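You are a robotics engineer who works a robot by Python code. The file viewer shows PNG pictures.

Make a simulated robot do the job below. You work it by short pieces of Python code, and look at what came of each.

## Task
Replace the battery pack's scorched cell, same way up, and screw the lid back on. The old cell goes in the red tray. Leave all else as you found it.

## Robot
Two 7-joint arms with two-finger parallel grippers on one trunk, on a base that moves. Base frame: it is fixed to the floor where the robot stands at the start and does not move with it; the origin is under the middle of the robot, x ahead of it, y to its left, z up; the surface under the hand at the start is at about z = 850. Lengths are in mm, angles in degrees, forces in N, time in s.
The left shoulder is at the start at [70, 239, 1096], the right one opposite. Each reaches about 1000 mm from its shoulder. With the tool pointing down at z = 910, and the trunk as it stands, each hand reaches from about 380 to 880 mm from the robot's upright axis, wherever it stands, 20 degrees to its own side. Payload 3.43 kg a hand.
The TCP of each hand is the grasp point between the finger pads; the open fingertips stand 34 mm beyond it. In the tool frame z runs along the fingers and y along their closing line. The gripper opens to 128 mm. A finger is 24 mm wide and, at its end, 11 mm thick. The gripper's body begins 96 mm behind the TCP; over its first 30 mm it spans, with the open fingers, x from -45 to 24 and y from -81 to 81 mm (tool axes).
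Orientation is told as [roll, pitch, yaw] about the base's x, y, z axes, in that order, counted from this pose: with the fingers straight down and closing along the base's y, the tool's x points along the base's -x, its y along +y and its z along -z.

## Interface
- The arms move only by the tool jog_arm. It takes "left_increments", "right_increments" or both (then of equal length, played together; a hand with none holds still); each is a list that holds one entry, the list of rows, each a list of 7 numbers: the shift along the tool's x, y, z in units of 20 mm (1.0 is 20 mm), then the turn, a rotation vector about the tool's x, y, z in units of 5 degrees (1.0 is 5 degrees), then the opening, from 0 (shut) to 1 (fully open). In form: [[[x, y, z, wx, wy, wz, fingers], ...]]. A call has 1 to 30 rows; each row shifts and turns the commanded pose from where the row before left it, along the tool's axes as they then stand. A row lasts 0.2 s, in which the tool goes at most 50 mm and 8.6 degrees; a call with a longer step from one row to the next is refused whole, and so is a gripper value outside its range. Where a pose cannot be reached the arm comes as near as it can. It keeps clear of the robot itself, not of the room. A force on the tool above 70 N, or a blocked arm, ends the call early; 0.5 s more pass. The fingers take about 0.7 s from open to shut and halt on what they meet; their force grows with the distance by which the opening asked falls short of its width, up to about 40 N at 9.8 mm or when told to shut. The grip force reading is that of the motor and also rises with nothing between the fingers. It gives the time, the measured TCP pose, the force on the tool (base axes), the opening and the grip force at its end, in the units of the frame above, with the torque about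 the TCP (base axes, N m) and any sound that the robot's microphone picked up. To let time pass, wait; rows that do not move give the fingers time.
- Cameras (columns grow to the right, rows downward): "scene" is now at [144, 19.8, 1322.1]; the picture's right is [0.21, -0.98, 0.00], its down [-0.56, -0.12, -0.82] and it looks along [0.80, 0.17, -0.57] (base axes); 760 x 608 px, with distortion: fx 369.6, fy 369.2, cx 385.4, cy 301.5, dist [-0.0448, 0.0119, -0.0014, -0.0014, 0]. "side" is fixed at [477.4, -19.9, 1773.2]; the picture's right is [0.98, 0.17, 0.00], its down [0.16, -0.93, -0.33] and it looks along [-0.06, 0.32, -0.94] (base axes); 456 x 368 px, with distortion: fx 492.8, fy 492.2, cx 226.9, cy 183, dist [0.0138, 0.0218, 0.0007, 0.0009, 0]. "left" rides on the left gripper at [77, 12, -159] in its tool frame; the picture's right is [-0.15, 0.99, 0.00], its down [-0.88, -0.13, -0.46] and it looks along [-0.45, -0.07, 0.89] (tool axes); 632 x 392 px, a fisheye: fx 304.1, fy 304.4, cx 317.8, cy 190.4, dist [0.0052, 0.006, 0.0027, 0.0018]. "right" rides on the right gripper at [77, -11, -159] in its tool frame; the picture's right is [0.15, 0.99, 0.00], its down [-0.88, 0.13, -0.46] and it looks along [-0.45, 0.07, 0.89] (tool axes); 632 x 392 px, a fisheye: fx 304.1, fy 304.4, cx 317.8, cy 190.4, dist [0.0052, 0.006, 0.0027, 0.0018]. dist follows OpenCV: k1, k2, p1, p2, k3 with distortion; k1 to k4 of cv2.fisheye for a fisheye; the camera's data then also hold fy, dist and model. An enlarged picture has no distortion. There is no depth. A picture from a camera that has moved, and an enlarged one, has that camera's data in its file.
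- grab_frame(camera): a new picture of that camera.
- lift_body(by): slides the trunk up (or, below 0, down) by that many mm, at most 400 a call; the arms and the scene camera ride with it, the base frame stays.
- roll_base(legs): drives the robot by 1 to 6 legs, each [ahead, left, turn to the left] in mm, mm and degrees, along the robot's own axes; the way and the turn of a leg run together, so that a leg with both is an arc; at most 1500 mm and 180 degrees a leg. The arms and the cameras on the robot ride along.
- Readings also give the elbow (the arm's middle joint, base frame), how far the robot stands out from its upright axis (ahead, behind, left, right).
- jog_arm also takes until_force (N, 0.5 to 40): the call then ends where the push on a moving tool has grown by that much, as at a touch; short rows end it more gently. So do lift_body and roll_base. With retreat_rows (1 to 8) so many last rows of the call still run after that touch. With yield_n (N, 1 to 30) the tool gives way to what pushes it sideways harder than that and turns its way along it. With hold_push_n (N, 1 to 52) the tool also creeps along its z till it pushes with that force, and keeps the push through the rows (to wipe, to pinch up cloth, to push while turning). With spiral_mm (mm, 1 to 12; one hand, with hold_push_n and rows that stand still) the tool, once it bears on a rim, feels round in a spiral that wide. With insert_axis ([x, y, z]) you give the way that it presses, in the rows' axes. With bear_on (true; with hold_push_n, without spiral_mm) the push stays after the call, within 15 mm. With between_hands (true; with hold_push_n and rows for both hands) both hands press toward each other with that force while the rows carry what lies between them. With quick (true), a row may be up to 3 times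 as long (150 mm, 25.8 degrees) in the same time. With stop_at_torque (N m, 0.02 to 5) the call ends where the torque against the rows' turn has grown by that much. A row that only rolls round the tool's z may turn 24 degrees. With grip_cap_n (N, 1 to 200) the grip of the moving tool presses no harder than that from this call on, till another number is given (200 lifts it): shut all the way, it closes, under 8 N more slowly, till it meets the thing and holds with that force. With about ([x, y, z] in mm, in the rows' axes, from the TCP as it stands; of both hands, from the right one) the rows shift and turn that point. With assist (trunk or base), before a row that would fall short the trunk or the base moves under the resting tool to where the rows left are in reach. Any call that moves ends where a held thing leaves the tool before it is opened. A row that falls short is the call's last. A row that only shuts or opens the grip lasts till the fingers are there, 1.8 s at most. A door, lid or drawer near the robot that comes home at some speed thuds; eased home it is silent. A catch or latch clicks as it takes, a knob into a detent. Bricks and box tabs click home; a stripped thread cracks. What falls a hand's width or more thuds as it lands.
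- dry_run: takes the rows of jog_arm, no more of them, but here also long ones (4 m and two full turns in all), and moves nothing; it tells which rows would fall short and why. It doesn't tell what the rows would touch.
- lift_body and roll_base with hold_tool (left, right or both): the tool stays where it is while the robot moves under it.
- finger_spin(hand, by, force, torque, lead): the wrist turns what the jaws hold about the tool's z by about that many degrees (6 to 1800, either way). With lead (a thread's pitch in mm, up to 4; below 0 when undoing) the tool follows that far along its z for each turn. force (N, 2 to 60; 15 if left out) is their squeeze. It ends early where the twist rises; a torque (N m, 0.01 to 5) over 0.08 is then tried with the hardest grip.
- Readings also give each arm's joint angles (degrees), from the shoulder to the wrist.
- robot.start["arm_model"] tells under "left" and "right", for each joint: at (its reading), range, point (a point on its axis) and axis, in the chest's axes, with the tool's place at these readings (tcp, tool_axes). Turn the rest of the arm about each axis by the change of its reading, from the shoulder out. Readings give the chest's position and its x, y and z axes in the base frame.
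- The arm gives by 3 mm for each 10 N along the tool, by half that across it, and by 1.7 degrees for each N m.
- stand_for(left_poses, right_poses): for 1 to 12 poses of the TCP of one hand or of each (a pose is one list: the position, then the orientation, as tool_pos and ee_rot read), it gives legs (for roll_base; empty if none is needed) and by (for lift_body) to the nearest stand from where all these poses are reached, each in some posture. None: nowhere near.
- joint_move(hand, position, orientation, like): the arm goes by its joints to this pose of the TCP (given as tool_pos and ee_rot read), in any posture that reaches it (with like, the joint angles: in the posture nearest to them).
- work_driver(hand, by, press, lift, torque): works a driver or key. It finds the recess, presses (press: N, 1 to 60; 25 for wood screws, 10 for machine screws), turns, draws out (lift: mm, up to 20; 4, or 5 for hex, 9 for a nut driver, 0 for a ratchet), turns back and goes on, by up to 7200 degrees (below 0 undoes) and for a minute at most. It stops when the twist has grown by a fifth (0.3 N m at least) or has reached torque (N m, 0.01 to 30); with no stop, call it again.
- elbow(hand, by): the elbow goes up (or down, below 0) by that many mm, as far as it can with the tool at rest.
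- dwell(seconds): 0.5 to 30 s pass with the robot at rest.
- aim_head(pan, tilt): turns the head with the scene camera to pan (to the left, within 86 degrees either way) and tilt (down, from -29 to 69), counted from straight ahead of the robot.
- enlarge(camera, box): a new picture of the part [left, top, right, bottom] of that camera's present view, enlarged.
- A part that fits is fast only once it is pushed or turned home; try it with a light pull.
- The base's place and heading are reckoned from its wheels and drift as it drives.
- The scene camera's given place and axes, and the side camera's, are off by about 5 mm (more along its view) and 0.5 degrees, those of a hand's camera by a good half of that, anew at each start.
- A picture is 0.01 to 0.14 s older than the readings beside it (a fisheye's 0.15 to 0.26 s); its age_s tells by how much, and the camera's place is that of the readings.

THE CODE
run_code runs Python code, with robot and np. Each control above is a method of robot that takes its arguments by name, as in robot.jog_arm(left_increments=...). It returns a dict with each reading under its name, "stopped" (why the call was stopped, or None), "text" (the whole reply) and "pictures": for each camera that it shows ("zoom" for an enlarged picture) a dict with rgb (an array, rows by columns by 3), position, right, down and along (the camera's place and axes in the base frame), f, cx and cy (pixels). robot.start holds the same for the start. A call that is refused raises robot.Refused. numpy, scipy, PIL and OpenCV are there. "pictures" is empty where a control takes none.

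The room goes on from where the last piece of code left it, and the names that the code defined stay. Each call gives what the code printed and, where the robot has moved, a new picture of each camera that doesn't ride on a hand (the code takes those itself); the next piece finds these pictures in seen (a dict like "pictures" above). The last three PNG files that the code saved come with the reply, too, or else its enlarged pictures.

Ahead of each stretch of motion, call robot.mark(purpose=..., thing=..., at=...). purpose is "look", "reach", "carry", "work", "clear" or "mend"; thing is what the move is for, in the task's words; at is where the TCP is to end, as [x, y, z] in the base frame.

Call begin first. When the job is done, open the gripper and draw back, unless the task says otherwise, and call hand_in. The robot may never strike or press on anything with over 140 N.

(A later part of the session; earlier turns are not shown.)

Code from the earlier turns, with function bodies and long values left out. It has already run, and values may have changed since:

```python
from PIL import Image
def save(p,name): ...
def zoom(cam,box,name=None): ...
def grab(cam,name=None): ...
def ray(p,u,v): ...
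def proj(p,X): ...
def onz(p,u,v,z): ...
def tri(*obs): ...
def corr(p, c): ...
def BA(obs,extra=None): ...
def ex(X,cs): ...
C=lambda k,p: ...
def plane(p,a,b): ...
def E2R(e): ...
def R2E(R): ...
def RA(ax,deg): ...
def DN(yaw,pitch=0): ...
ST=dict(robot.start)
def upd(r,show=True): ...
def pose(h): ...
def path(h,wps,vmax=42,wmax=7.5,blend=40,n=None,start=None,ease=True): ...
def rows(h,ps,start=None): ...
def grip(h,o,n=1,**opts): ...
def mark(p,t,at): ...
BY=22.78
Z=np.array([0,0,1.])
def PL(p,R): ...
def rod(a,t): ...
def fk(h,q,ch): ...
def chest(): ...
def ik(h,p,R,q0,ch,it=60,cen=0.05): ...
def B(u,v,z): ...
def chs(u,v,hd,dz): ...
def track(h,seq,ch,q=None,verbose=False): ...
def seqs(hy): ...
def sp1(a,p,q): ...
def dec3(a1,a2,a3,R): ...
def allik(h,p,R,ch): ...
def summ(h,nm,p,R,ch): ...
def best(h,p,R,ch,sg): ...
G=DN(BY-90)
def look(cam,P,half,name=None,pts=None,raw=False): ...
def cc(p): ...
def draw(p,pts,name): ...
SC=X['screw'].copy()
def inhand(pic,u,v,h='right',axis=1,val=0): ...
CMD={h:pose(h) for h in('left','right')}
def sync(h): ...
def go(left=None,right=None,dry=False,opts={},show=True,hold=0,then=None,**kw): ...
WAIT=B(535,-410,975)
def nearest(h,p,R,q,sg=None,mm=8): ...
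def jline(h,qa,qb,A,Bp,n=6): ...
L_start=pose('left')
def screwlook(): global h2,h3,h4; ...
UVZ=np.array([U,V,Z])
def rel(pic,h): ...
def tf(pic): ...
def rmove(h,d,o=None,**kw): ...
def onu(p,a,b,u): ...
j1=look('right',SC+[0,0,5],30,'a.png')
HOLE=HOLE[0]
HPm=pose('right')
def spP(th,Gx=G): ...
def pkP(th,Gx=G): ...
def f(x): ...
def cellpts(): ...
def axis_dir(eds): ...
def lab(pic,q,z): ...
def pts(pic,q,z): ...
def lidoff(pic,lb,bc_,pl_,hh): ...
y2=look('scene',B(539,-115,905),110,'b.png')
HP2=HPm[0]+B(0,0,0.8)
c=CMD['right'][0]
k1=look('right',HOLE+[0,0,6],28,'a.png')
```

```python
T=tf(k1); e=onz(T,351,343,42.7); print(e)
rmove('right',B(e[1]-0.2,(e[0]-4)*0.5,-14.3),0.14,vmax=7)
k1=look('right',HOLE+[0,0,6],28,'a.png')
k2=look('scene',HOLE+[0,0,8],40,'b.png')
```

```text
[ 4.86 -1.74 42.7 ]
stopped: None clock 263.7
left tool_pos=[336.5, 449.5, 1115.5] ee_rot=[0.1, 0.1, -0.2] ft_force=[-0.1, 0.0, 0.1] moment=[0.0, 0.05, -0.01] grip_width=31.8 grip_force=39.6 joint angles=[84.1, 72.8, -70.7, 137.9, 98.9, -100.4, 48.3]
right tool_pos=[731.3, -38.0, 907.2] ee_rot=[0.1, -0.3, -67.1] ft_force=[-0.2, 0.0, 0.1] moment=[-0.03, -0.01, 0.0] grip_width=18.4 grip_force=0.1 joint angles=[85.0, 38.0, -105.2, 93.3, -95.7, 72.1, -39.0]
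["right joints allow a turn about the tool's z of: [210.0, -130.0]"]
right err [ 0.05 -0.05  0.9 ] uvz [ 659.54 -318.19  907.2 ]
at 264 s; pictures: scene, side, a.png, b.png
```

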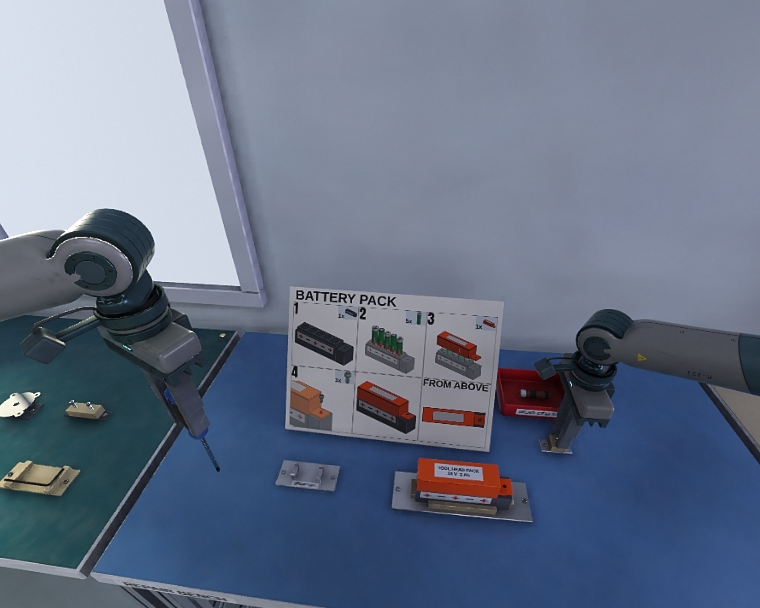

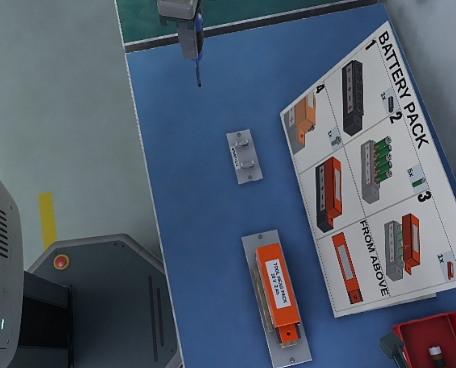

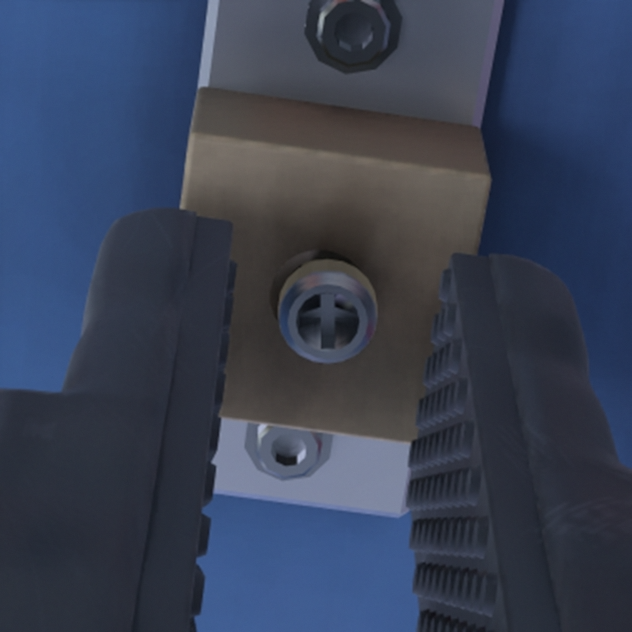

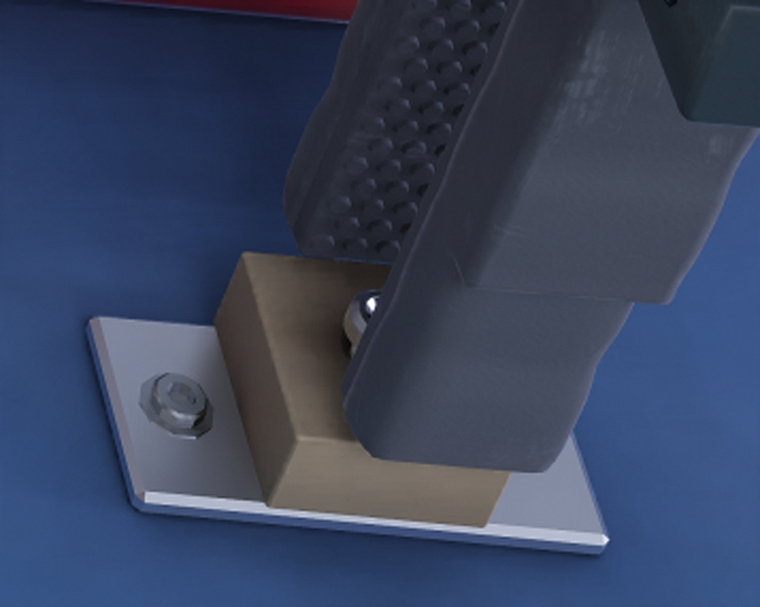

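```python
T=tf(k1); e=onz(T,327,321,30.4); print(e)
rmove('right',B(0,-0.5,-1.6),0.12,n=1,then=0.0,opts=dict(grip_cap_n=20))
k0=look('right',HOLE+[0,0,6],28,'c.png'); HG=pose('right')
assert 7<ST['right_grip_width']<10
c=CMD['right'][0]; SG2=B(540,-190.3,934+15)
mark('carry','screw',SG2-Z*13)
go(right=[(c+Z*24,G),(SG2+B(14,-22,12),G),(SG2+B(0,-1,0),G)],vmax=28,blend=12)
k1=look('right',SC+[0,0,4],25,'a.png')
k2=look('scene',SC+[0,0,6],40,'b.png')
```

```text
[ 4.88 -0.57 30.4 ]
stopped: None clock 264.6
left tool_pos=[336.4, 449.6, 1115.5] ee_rot=[0.1, 0.1, -0.2] ft_force=[0.0, 1.6, -0.1] moment=[0.0, -0.02, 0.03] grip_width=31.8 grip_force=40.1 joint angles=[84.1, 72.8, -70.7, 137.9, 98.9, -100.4, 48.3]
right tool_pos=[731.0, -39.2, 906.1] ee_rot=[-0.1, -0.4, -67.1] ft_force=[0.2, -0.4, 0.1] moment=[0.01, 0.0, 0.0] grip_width=8.1 grip_force=26.8 joint angles=[84.8, 37.9, -105.2, 93.2, -95.7, 72.0, -39.1]
["right joints allow a turn about the tool's z of: [210.0, -130.0]"]
right err [-0.44 -0.78  1.4 ] uvz [ 658.8  -319.18  906.1 ]
stopped: None clock 267.0
left tool_pos=[336.5, 449.7, 1115.5] ee_rot=[0.1, 0.1, -0.2] ft_force=[-0.2, -0.6, -0.5] moment=[0.0, 0.03, 0.03] grip_width=31.8 grip_force=40.3 joint angles=[84.2, 72.8, -70.6, 137.8, 99.1, -100.5, 48.3]
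right tool_pos=[572.4, 34.5, 950.8] ee_rot=[-0.1, -0.4, -67.1] ft_force=[-0.3, 0.1, 0.0] moment=[0.01, -0.01, 0.04] grip_width=8.0 grip_force=25.8 joint angles=[88.7, 31.6, -105.8, 117.9, -99.2, 76.4, -8.2]
["right joints allow a turn about the tool's z of: [180.0, -160.0]"]
right err [0.45 1.79 1.8 ] uvz [ 541.11 -189.82  950.8 ]
at 267 s; pictures: scene, side, c.png, a.png, b.png
```

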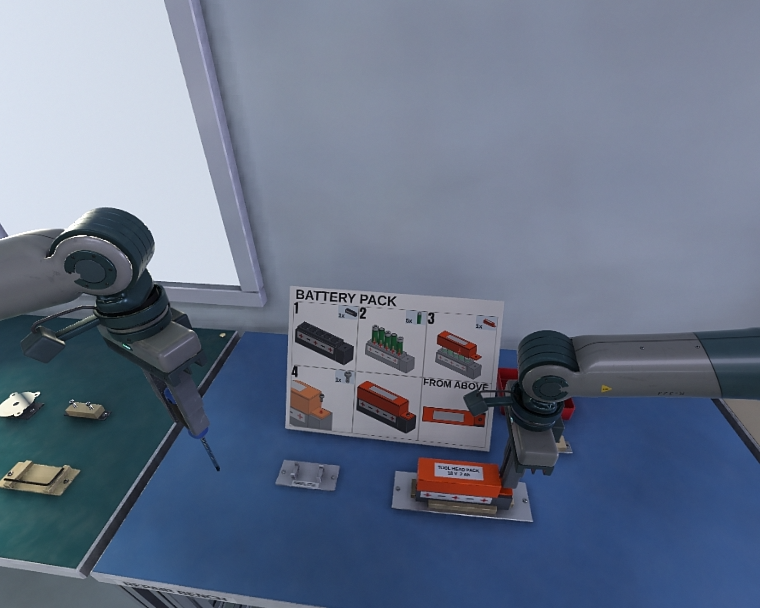

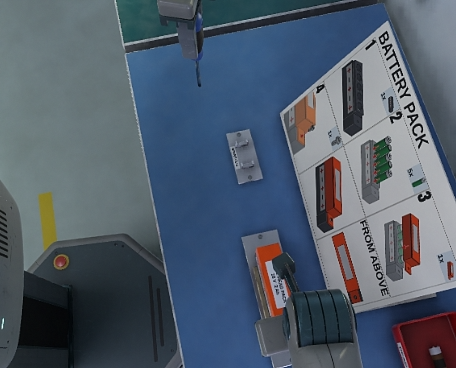

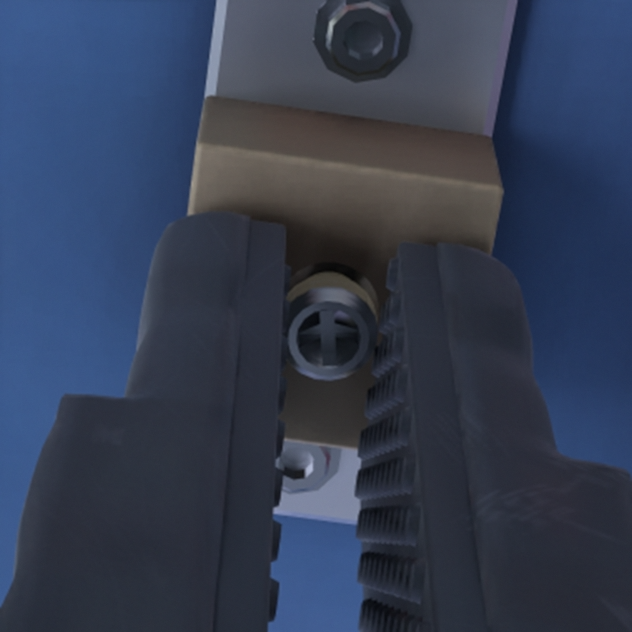

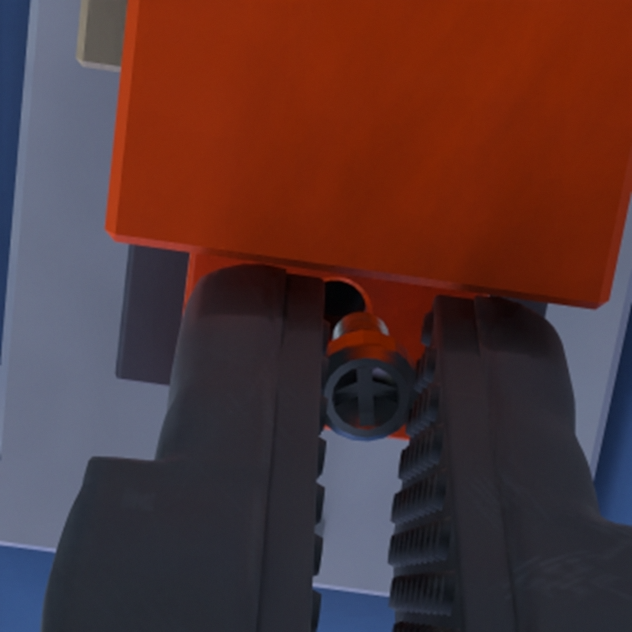

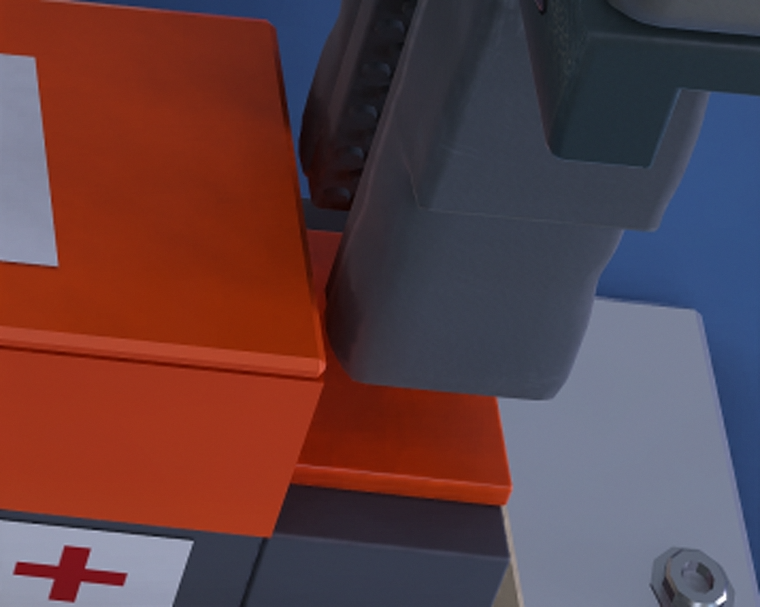

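```python
T=tf(k1); hd=onz(T,365,396,29); tp_=onz(T,361,338,42.5); ho=onz(T,337,310,52.5); print(hd,tp_,ho,onz(T,107,237,19.8),onz(T,608,305,19.8))
rmove('right',B(ho[1]-tp_[1],ho[0]-tp_[0],-7),vmax=4)
k1=look('right',SC+[0,0,0],20,'a.png')
k2=look('scene',SC+[0,0,6],40,'b.png')
```

```text
[ 3.6  -0.25 29.  ] [ 3.85 -0.63 42.5 ] [ 2.68 -2.75 52.5 ] [ 17.43 -22.8   19.8 ] [17.63 17.23 19.8 ]
stopped: None clock 268.2
left tool_pos=[336.4, 449.9, 1115.4] ee_rot=[0.1, 0.1, -0.2] ft_force=[-0.4, -0.5, -0.4] moment=[-0.02, 0.0, -0.01] grip_width=31.8 grip_force=39.9 joint angles=[84.2, 72.8, -70.6, 137.8, 99.1, -100.5, 48.3]
right tool_pos=[570.1, 32.4, 944.0] ee_rot=[-0.2, -0.4, -67.1] ft_force=[1.1, -1.0, 0.8] moment=[0.0, -0.01, -0.02] grip_width=8.0 grip_force=25.6 joint angles=[88.0, 31.8, -106.1, 118.1, -100.1, 76.1, -7.9]
["right joints allow a turn about the tool's z of: [180.0, -160.0]"]
right err [-0.35  1.59  2.  ] uvz [ 538.18 -190.87  944.  ]
at 268 s; pictures: scene, side, a.png, b.png
```

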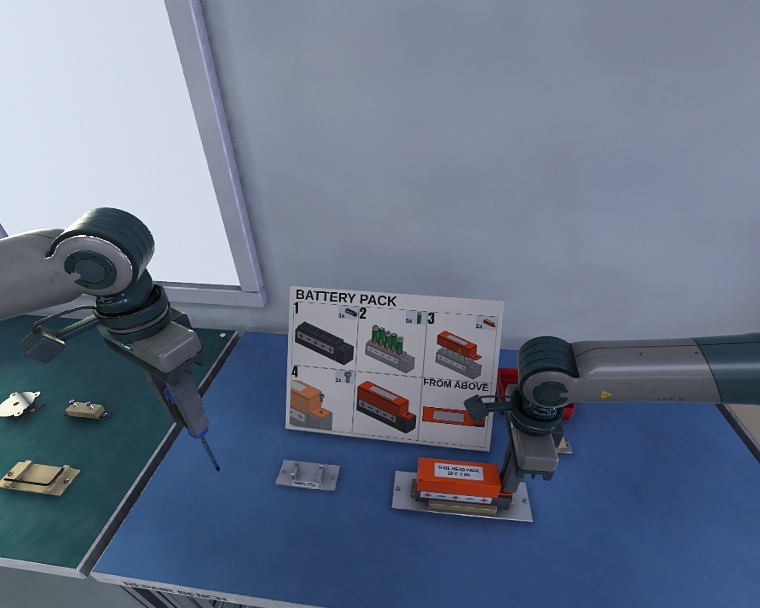

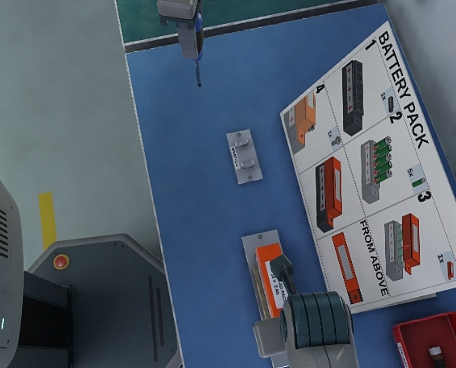

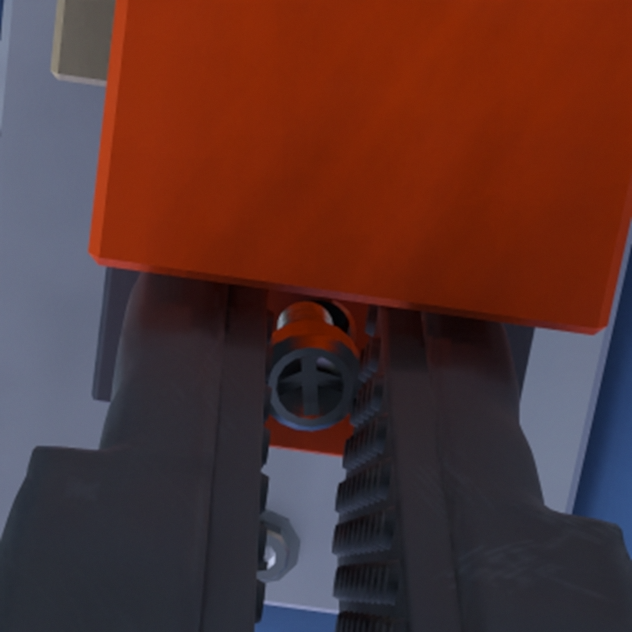

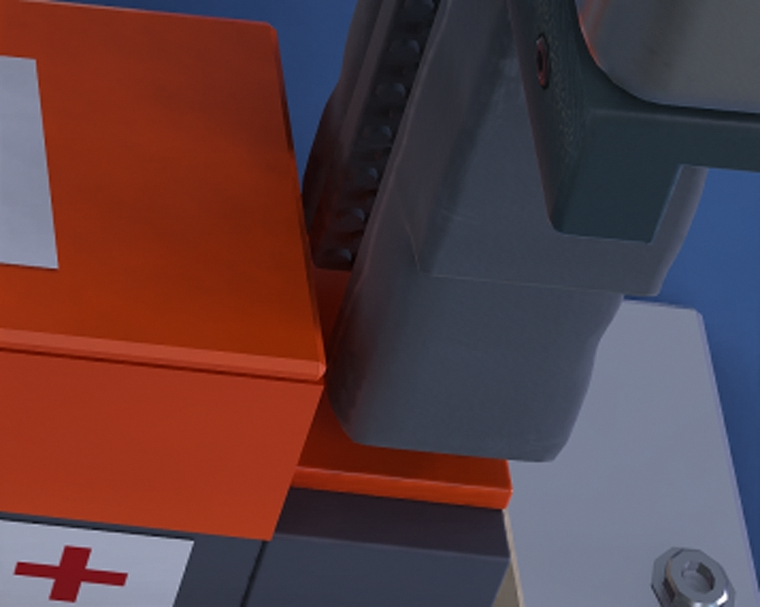

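```python
T=tf(k1); tp_=onz(T,305,329,42.5); ho=onz(T,319,325,45.7); l_=(onz(T,89,258,13)+onz(T,607,330,13))/2; print(tp_,ho,l_-[14.84,0,0])
c=CMD['right'][0]; d=B(1.0,(ho[0]-tp_[0])*0.5,0)
r=go(right=[(c+d-Z*1,None),(c+d-Z*11,None)],vmax=1.4,blend=0.5,opts=dict(until_force=3))
k1=look('right',SC+[0,0,0],20,'a.png')
k2=look('scene',SC+[0,0,6],40,'b.png')
```

```text
[ 3.7  -0.62 42.5 ] [ 3.11  0.77 45.7 ] [ 2.79  0.81 13.  ]
stopped: stopped in row 6 (right hand): the force on the tool changed by as much as was asked; the commanded pose now lies on the row's line, as far along as the tool got clock 269.9
left tool_pos=[336.6, 450.0, 1115.2] ee_rot=[0.1, 0.1, -0.2] ft_force=[0.0, -0.1, -0.7] moment=[0.01, -0.01, 0.01] grip_width=31.8 grip_force=40.4 joint angles=[84.2, 72.8, -70.6, 137.8, 99.1, -100.5, 48.3]
right tool_pos=[572.2, 30.3, 940.1] ee_rot=[-0.1, -0.3, -67.2] ft_force=[0.3, 1.1, 0.7] moment=[0.01, 0.03, -0.01] grip_width=8.0 grip_force=26.3 joint angles=[87.6, 31.9, -106.2, 117.9, -100.4, 75.9, -8.2]
["right joints allow a turn about the tool's z of: [180.0, -160.0]", "stopped in row 6 (right hand): the force on the tool changed by as much as was asked; the commanded pose now lies on the row's line, as far along as the tool got"]
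right err [ 0.71 -0.62  9.1 ] uvz [ 539.3  -193.62  940.1 ]
at 270 s; pictures: scene, side, a.png, b.png
```

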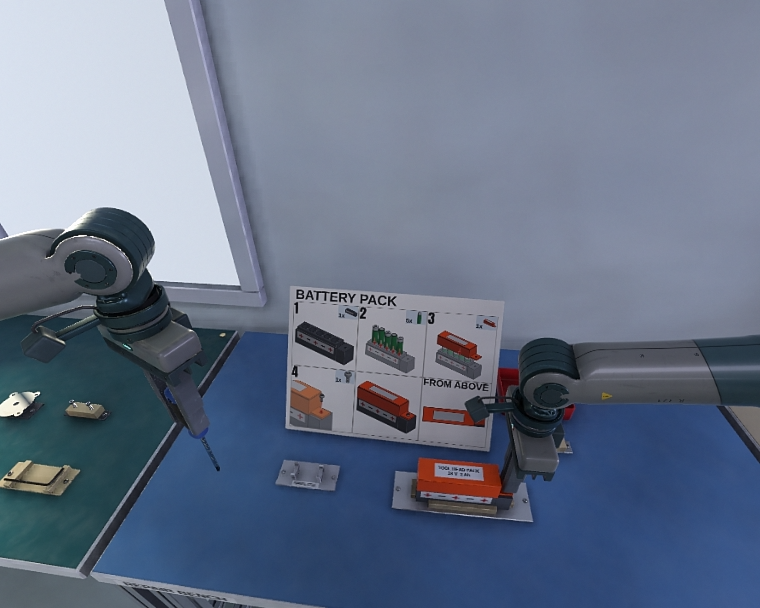

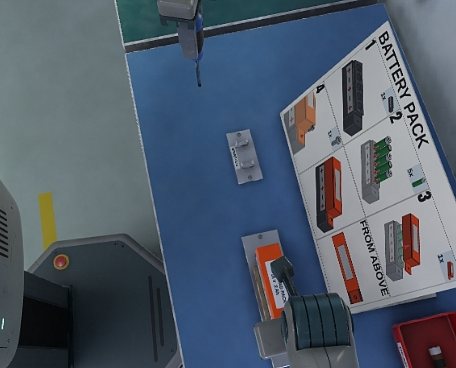

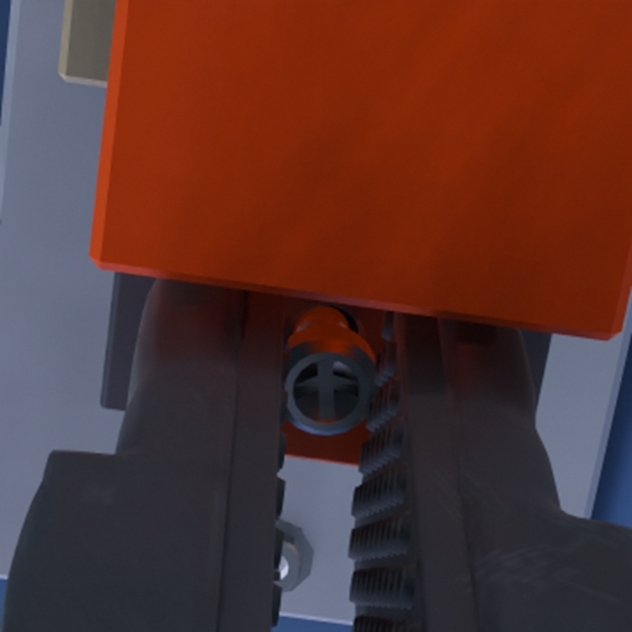

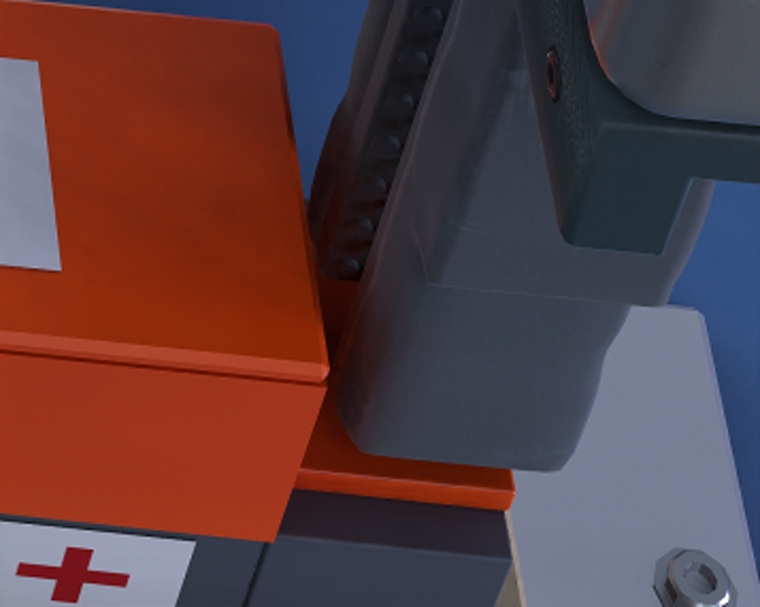

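```python
T=tf(k1); tp_=onz(T,322,333,42.5); a_,b_=onz(T,91,261,9.2),onz(T,621,337,9.2); print(tp_,onz(T,326,391,29),(a_+b_)/2-[14.7,0,0],b_-a_,onz(T,320,459,42))
k3=look('right',SC+[0,0,0],8)
im=np.clip((k3['rgb']/255.)**0.55*300,0,255).astype(np.uint8); Image.fromarray(im).crop((200,220,460,480)).resize((780,780),Image.LANCZOS).save('a.png')
```

```text
[ 3.73 -0.57 42.5 ] [ 3.48 -0.19 29.  ] [ 4.08 -0.06  9.2 ] [-0.15 40.21  0.  ] [-8.31  1.01 42.  ]
at 270 s; pictures: a.png
```

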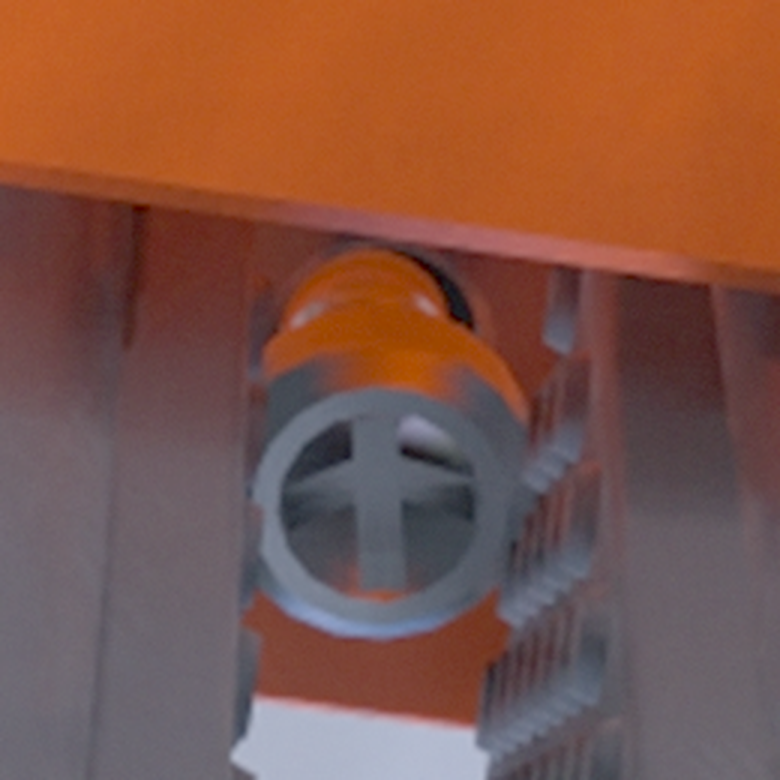

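```python
c=CMD['right'][0]; d=B(0.55,-0.3,0)
r=go(right=[(c+d+Z*0.1,None),(c+d-Z*8,None)],vmax=1.0,blend=0.2,opts=dict(until_force=4))
k1=look('right',SC+[0,0,0],20,'a.png')
k2=look('scene',SC+[0,0,6],40,'b.png')
```

```text
stopped: stopped in row 9 (right hand): the force on the tool changed by as much as was asked; the commanded pose now lies on the row's line, as far along as the tool got clock 272.2
left tool_pos=[336.5, 449.9, 1115.3] ee_rot=[0.1, 0.1, -0.2] ft_force=[-0.5, -0.1, -0.6] moment=[-0.01, -0.02, 0.01] grip_width=31.8 grip_force=40.0 joint angles=[84.2, 72.7, -70.6, 137.8, 99.1, -100.5, 48.3]
right tool_pos=[570.8, 31.5, 938.1] ee_rot=[-0.1, -0.3, -67.1] ft_force=[-1.0, 0.7, -1.3] moment=[0.04, 0.03, -0.01] grip_width=8.0 grip_force=26.3 joint angles=[87.3, 31.7, -106.2, 117.7, -100.6, 75.8, -8.2]
["right joints allow a turn about the tool's z of: [180.0, -160.0]", "stopped in row 9 (right hand): the force on the tool changed by as much as was asked; the commanded pose now lies on the row's line, as far along as the tool got"]
right err [-2.02  1.26  6.  ] uvz [ 538.47 -191.97  938.1 ]
at 272 s; pictures: scene, side, a.png, b.png
```

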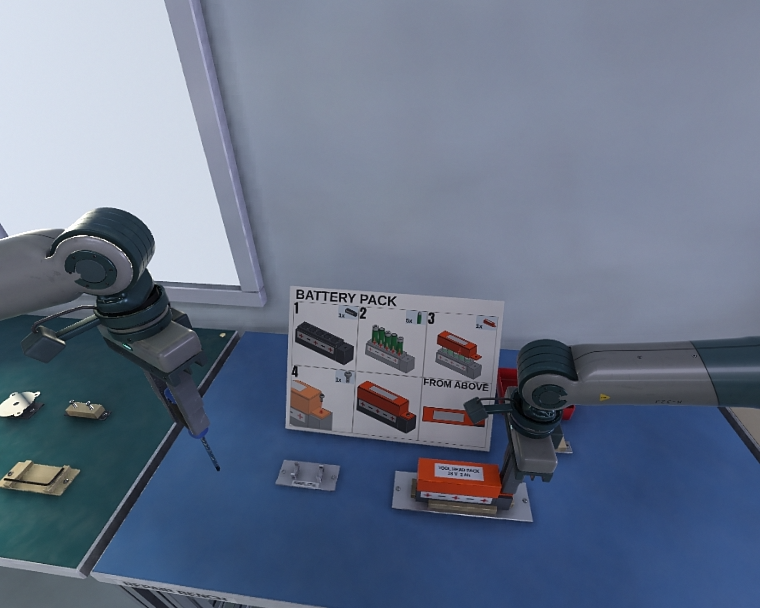

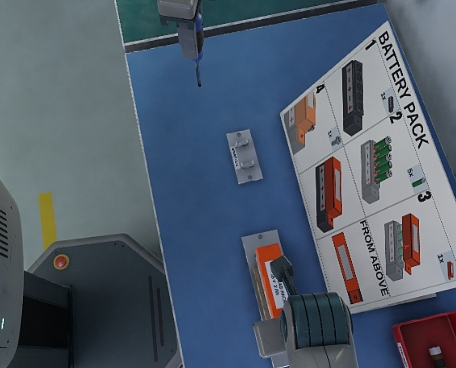

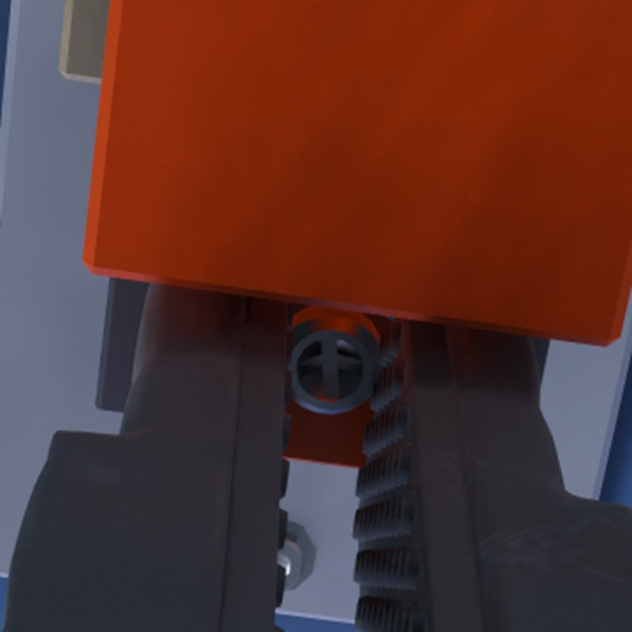

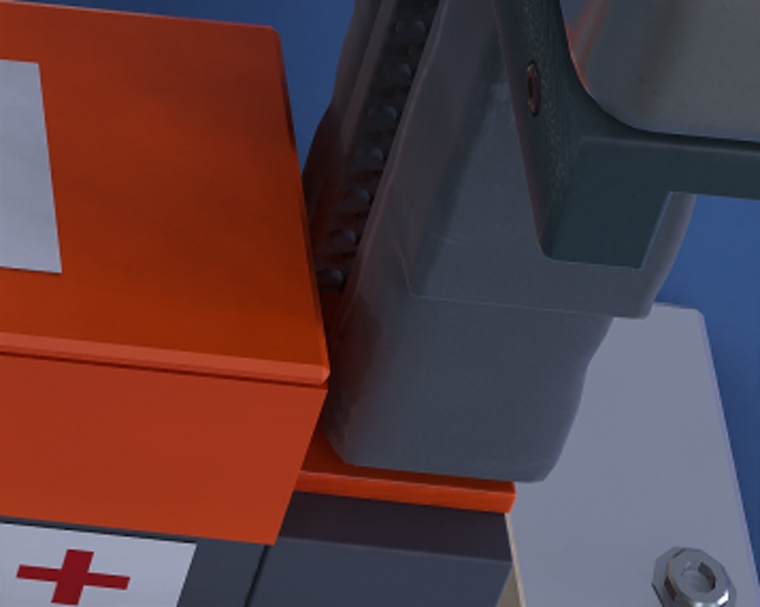

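```python
T=tf(k1); a_,b_=onz(T,84,265,7.2),onz(T,620,343,7.2); print(onz(T,331,370,29),(a_+b_)/2-[15.5,0,0],b_-a_,onz(T,320,462,40)+[11.6,0,0])
T=tf(j1); a_,b_=onz(T,127,224,2.9),onz(T,598,292,2.9); print('at first grip',onz(T,330,320,27.5),(a_+b_)/2-[15.5,0,0],b_-a_,onz(T,320,395,35.7)+[11.6,0,0])
im=np.clip((k1['rgb']/255.)**0.55*300,0,255).astype(np.uint8); Image.fromarray(im).crop((200,230,460,490)).resize((780,780),Image.LANCZOS).save('a.png')
k4=look('left',SC+[0,0,5],30,'b.png')
```

```text
[ 3.62 -0.14 29.  ] [ 1.99 -0.5   7.2 ] [-0.26 40.39  0.  ] [ 1.86  0.83 40.  ]
at first grip [ 3.32  0.05 27.5 ] [3.39 0.6  2.9 ] [-0.22 40.16  0.  ] [ 3.24  0.75 35.7 ]
at 272 s; pictures: a.png, b.png
```

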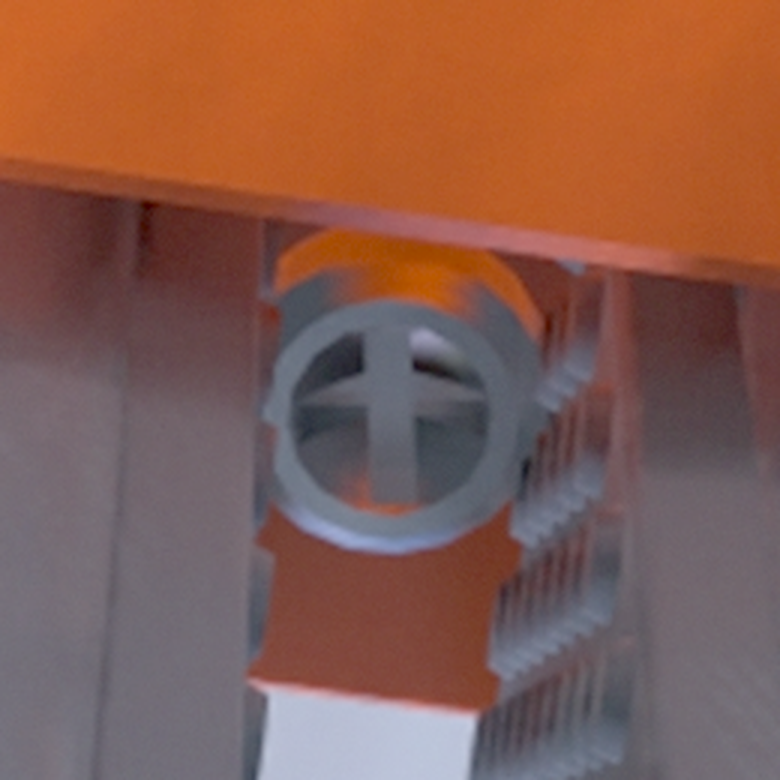

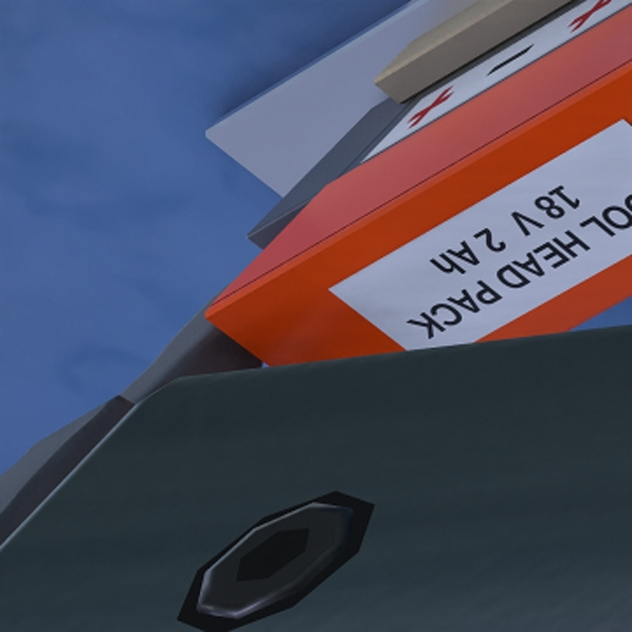

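```python
c=CMD['right'][0]; d=B(0,-0.9,0)
r=go(right=[(c+d,None),(c+d-Z*6,None)],vmax=0.9,blend=0.2,opts=dict(until_force=6))
k1=look('right',SC+[0,0,0],20,'a.png')
k2=look('scene',SC+[0,0,6],40,'b.png')
```

```text
stopped: stopped in row 6 (right hand): the force on the tool changed by as much as was asked; the commanded pose now lies on the row's line, as far along as the tool got clock 273.8
left tool_pos=[336.6, 450.2, 1115.1] ee_rot=[0.0, 0.1, -0.2] ft_force=[-0.3, 1.2, -0.8] moment=[0.0, 0.03, 0.02] grip_width=31.8 grip_force=39.9 joint angles=[84.2, 72.7, -70.6, 137.7, 99.1, -100.6, 48.3]
right tool_pos=[571.0, 31.5, 938.1] ee_rot=[-0.2, -0.2, -67.1] ft_force=[-2.7, 2.6, -1.2] moment=[0.08, 0.06, 0.02] grip_width=8.0 grip_force=26.8 joint angles=[87.2, 31.9, -106.1, 117.7, -100.6, 75.7, -8.4]
["right joints allow a turn about the tool's z of: [180.0, -160.0]", "stopped in row 6 (right hand): the force on the tool changed by as much as was asked; the commanded pose now lies on the row's line, as far along as the tool got"]
right err [-0.15  0.83  6.  ] uvz [ 538.66 -192.04  938.1 ]
at 274 s; pictures: scene, side, a.png, b.png
```

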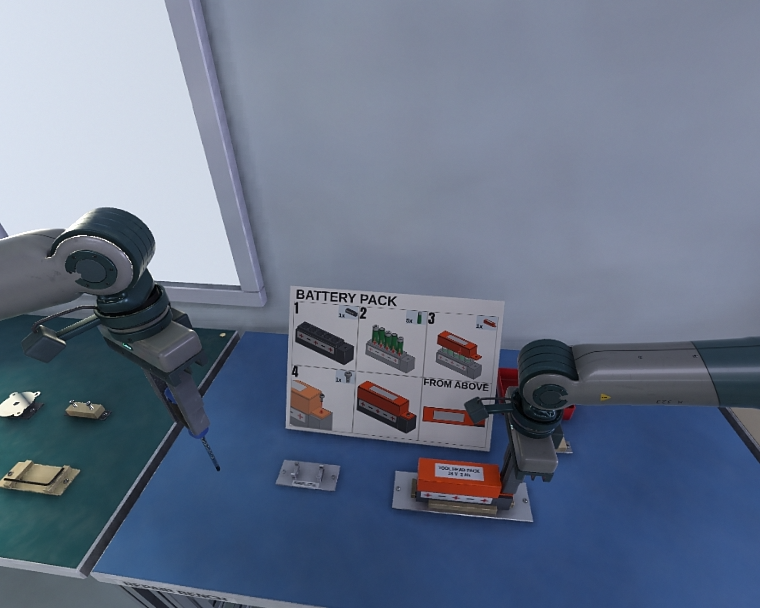

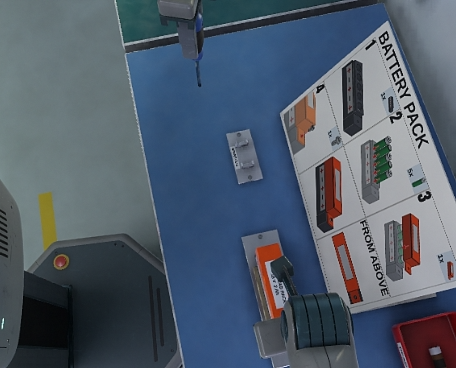

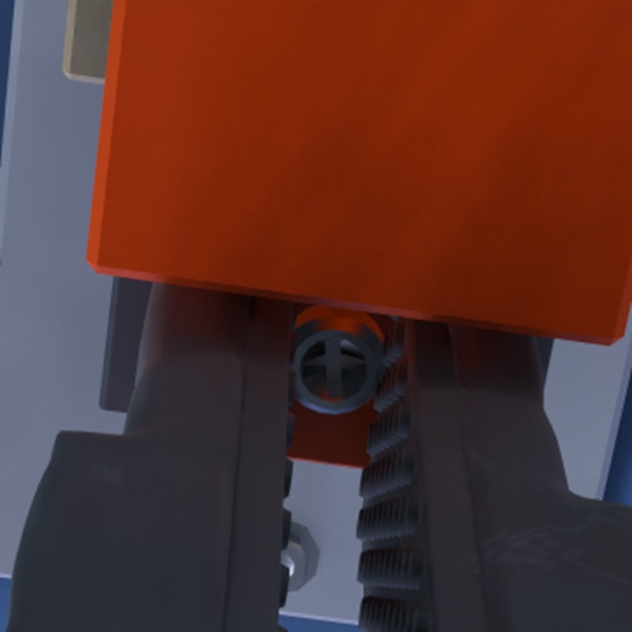

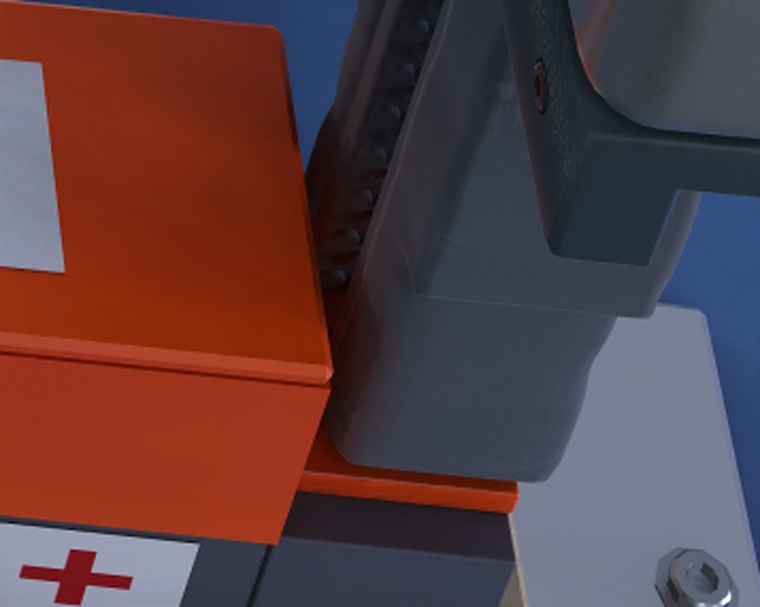

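```python
c=CMD['right'][0]; d=B(-0.2,1.8,0)
r=go(right=[(c+d+Z*0.2,None),(c+d-Z*6,None)],vmax=0.8,blend=0.2,opts=dict(until_force=6))
k1=look('right',SC+[0,0,0],20,'a.png')
k2=look('scene',SC+[0,0,6],40,'b.png')
```

```text
stopped: stopped in row 8 (right hand): the force on the tool changed by as much as was asked; the commanded pose now lies on the row's line, as far along as the tool got clock 276.0
left tool_pos=[336.6, 450.0, 1115.3] ee_rot=[0.1, 0.1, -0.2] ft_force=[-0.7, 0.0, -1.6] moment=[0.0, -0.01, -0.01] grip_width=31.8 grip_force=39.8 joint angles=[84.2, 72.7, -70.6, 137.8, 99.1, -100.5, 48.3]
right tool_pos=[570.9, 31.5, 938.1] ee_rot=[-0.1, -0.3, -67.1] ft_force=[-2.7, 0.6, 0.2] moment=[0.05, 0.02, -0.01] grip_width=8.0 grip_force=25.8 joint angles=[87.2, 31.8, -106.1, 117.7, -100.7, 75.9, -8.2]
["right joints allow a turn about the tool's z of: [180.0, -160.0]", "stopped in row 8 (right hand): the force on the tool changed by as much as was asked; the commanded pose now lies on the row's line, as far along as the tool got"]
right err [ 0.78 -1.58  6.  ] uvz [ 538.57 -192.01  938.1 ]
at 276 s; pictures: scene, side, a.png, b.png
```

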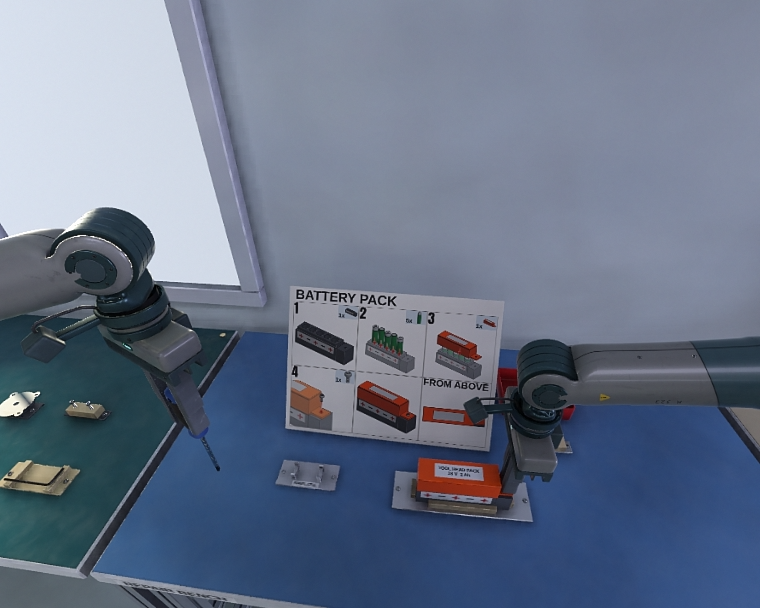

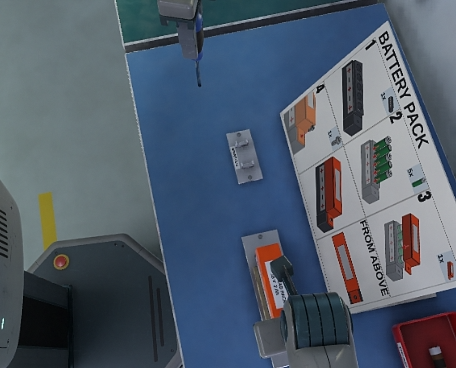

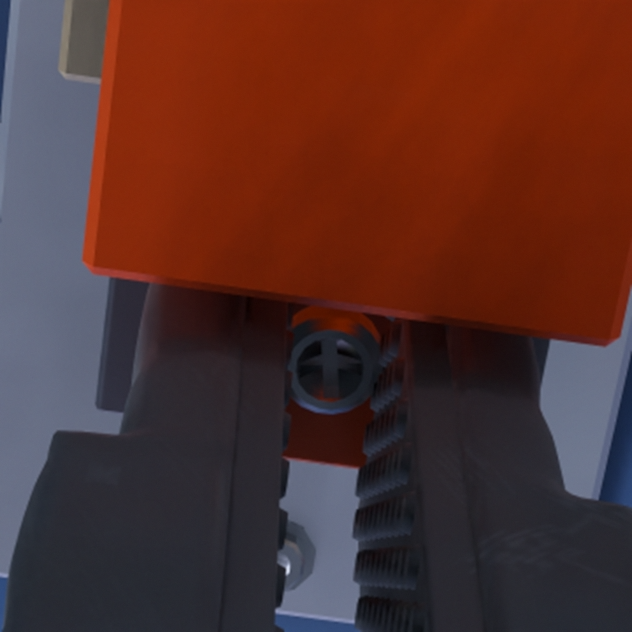

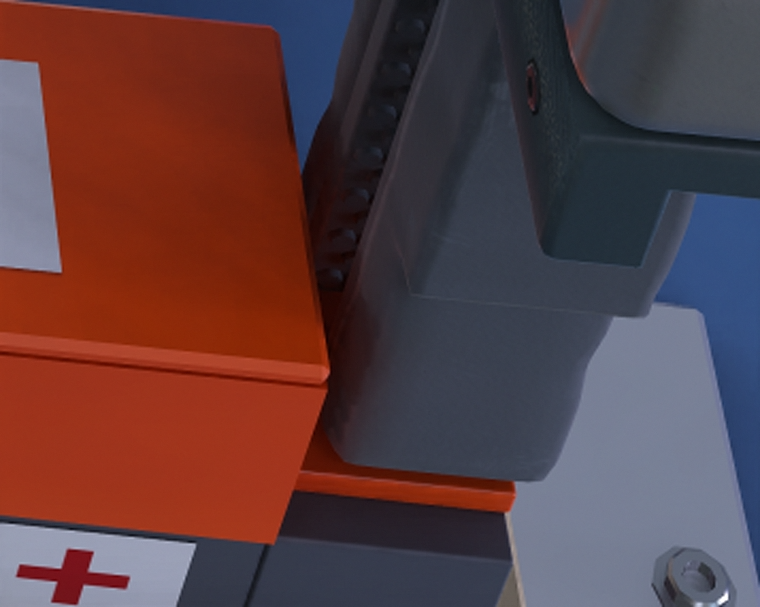

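```python
mark('clear','screw',WAIT)
grip('right',0.15)
k1=look('right',SC+[0,0,0],20,'c.png')
sync('right'); c=CMD['right'][0]
WR=[(c+B(0,-2,22),G,0.16),(WAIT,DN(BY),0.3)]
sync('left')
LT=L_start[0]+Z*48
WL=[(B(520,-40,1122),DN(-55)),(LT,DN(-85))]
r=go(right=WR,left=WL,dry=True,blend=15)
A_=path('left',WL,start=CMD['left'],blend=15,n=16);B_=path('right',WR,start=CMD['right'],n=16,blend=15)
for a,b in zip(A_,B_): print(np.round(UVZ@(a[0]+a[1]@[-3,2,166])),np.round(UVZ@b[0]))
k2=look('scene',SC+[0,0,6],40,'b.png')
```

```text
stopped: None clock 277.0
left tool_pos=[336.4, 449.9, 1115.4] ee_rot=[0.1, 0.1, -0.2] ft_force=[0.1, 0.1, -0.2] moment=[-0.02, -0.02, 0.0] grip_width=31.8 grip_force=39.6 joint angles=[84.2, 72.8, -70.6, 137.8, 99.1, -100.5, 48.3]
right tool_pos=[571.8, 32.7, 937.0] ee_rot=[-0.1, -0.4, -67.1] ft_force=[-0.2, -0.4, 0.4] moment=[-0.03, 0.04, -0.02] grip_width=18.7 grip_force=0.1 joint angles=[87.2, 31.6, -106.1, 117.5, -100.6, 76.0, -8.3]
["right joints allow a turn about the tool's z of: [180.0, -160.0]"]
14 rows: every row is in reach
[489. 270. 950.] [ 540. -193.  952.]
[493. 237. 950.] [ 540. -206.  960.]
[497. 203. 951.] [ 539. -221.  961.]
[500. 170. 952.] [ 539. -236.  962.]
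[504. 136. 952.] [ 539. -252.  963.]
[508. 103. 953.] [ 538. -267.  964.]
[511.  69. 954.] [ 538. -282.  966.]
[515.  35. 954.] [ 538. -298.  967.]
[518.   2. 955.] [ 537. -313.  968.]
[521. -32. 956.] [ 537. -328.  969.]
[525. -62. 956.] [ 536. -344.  970.]
[529. -91. 956.] [ 536. -359.  971.]
[ 533. -120.  956.] [ 536. -374.  972.]
[ 537. -149.  956.] [ 535. -389.  973.]
[ 541. -178.  956.] [ 535. -405.  975.]
[ 542. -188.  956.] [ 535. -410.  975.]
at 277 s; pictures: scene, side, c.png, b.png
```

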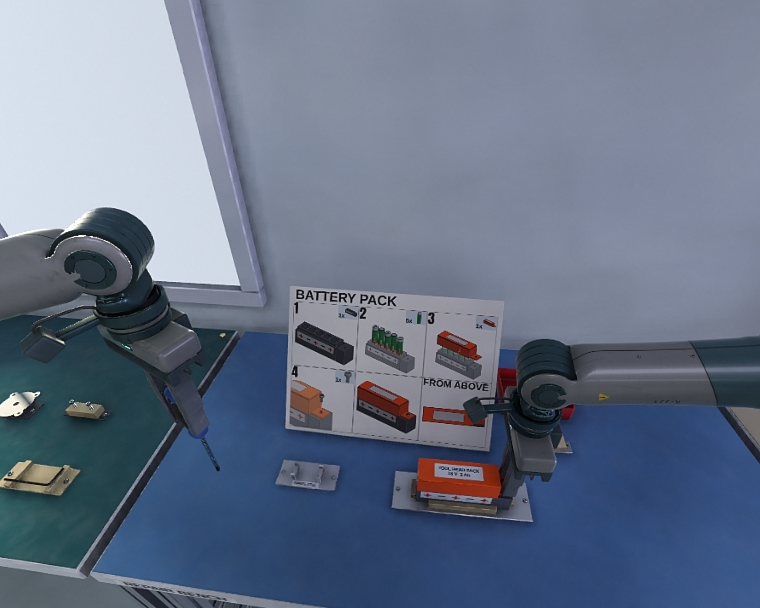

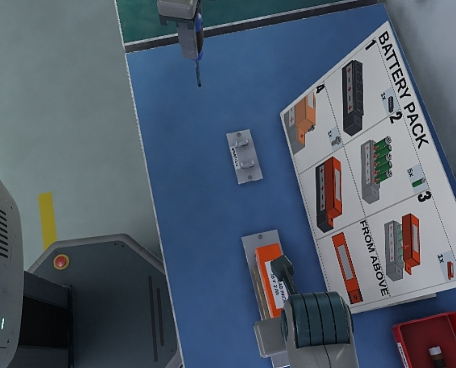

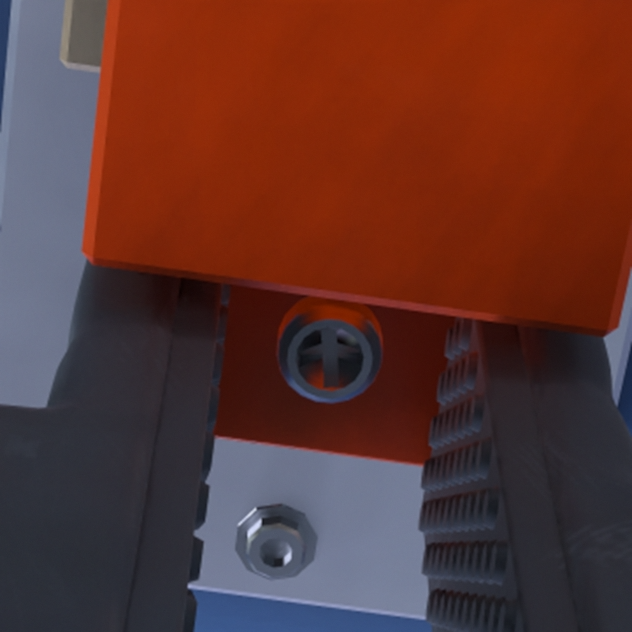

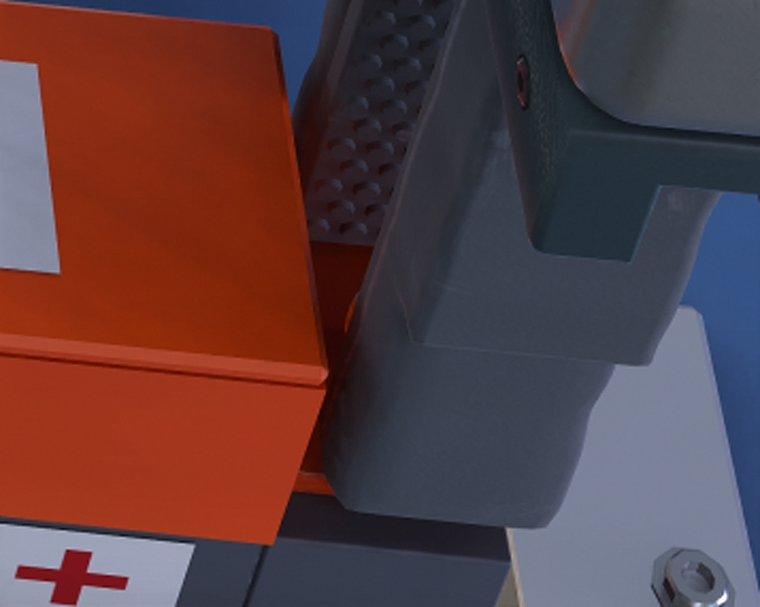

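```python
LT=L_start[0]+Z*22
WL=[(B(520,-40,1122),DN(-55)),(L_start[0]+B(0,-3,48),DN(-85)),(LT,L_start[1])]
mark('reach','screw',L_start[0]+Z*4)
go(right=WR,left=WL,blend=15,n=17)
h2=look('right',SC+[0,0,14],30,'a.png')
h3=look('scene',SC+[0,0,14],30,'b.png')
h4=look('left',SC+[0,0,5],22,'c.png')
```

```text
stopped: None clock 282.1
left tool_pos=[571.3, 38.6, 1095.5] ee_rot=[-0.6, 0.0, -85.1] ft_force=[-0.5, 0.1, -0.9] moment=[0.0, 0.02, -0.03] grip_width=31.8 grip_force=39.9 joint angles=[90.7, 3.1, -84.3, 98.8, 91.9, -95.6, -6.2]
right tool_pos=[650.5, -172.5, 975.3] ee_rot=[0.0, 0.0, 22.4] ft_force=[0.2, 0.2, 0.2] moment=[0.01, 0.0, -0.01] grip_width=38.8 grip_force=0.1 joint angles=[96.2, 59.2, -111.1, 118.1, -95.0, 74.5, -126.3]
["left joints allow a turn about the tool's z of: [160.0, -180.0]", "right joints allow a turn about the tool's z of: [300.0, -40.0]"]
left err [ 0.7 -0.6 -0.2] uvz [ 541.68 -185.61 1095.5 ]
right err [-1.52 -1.63  0.3 ] uvz [ 532.97 -410.91  975.3 ]
at 282 s; pictures: scene, side, a.png, b.png, c.png
```

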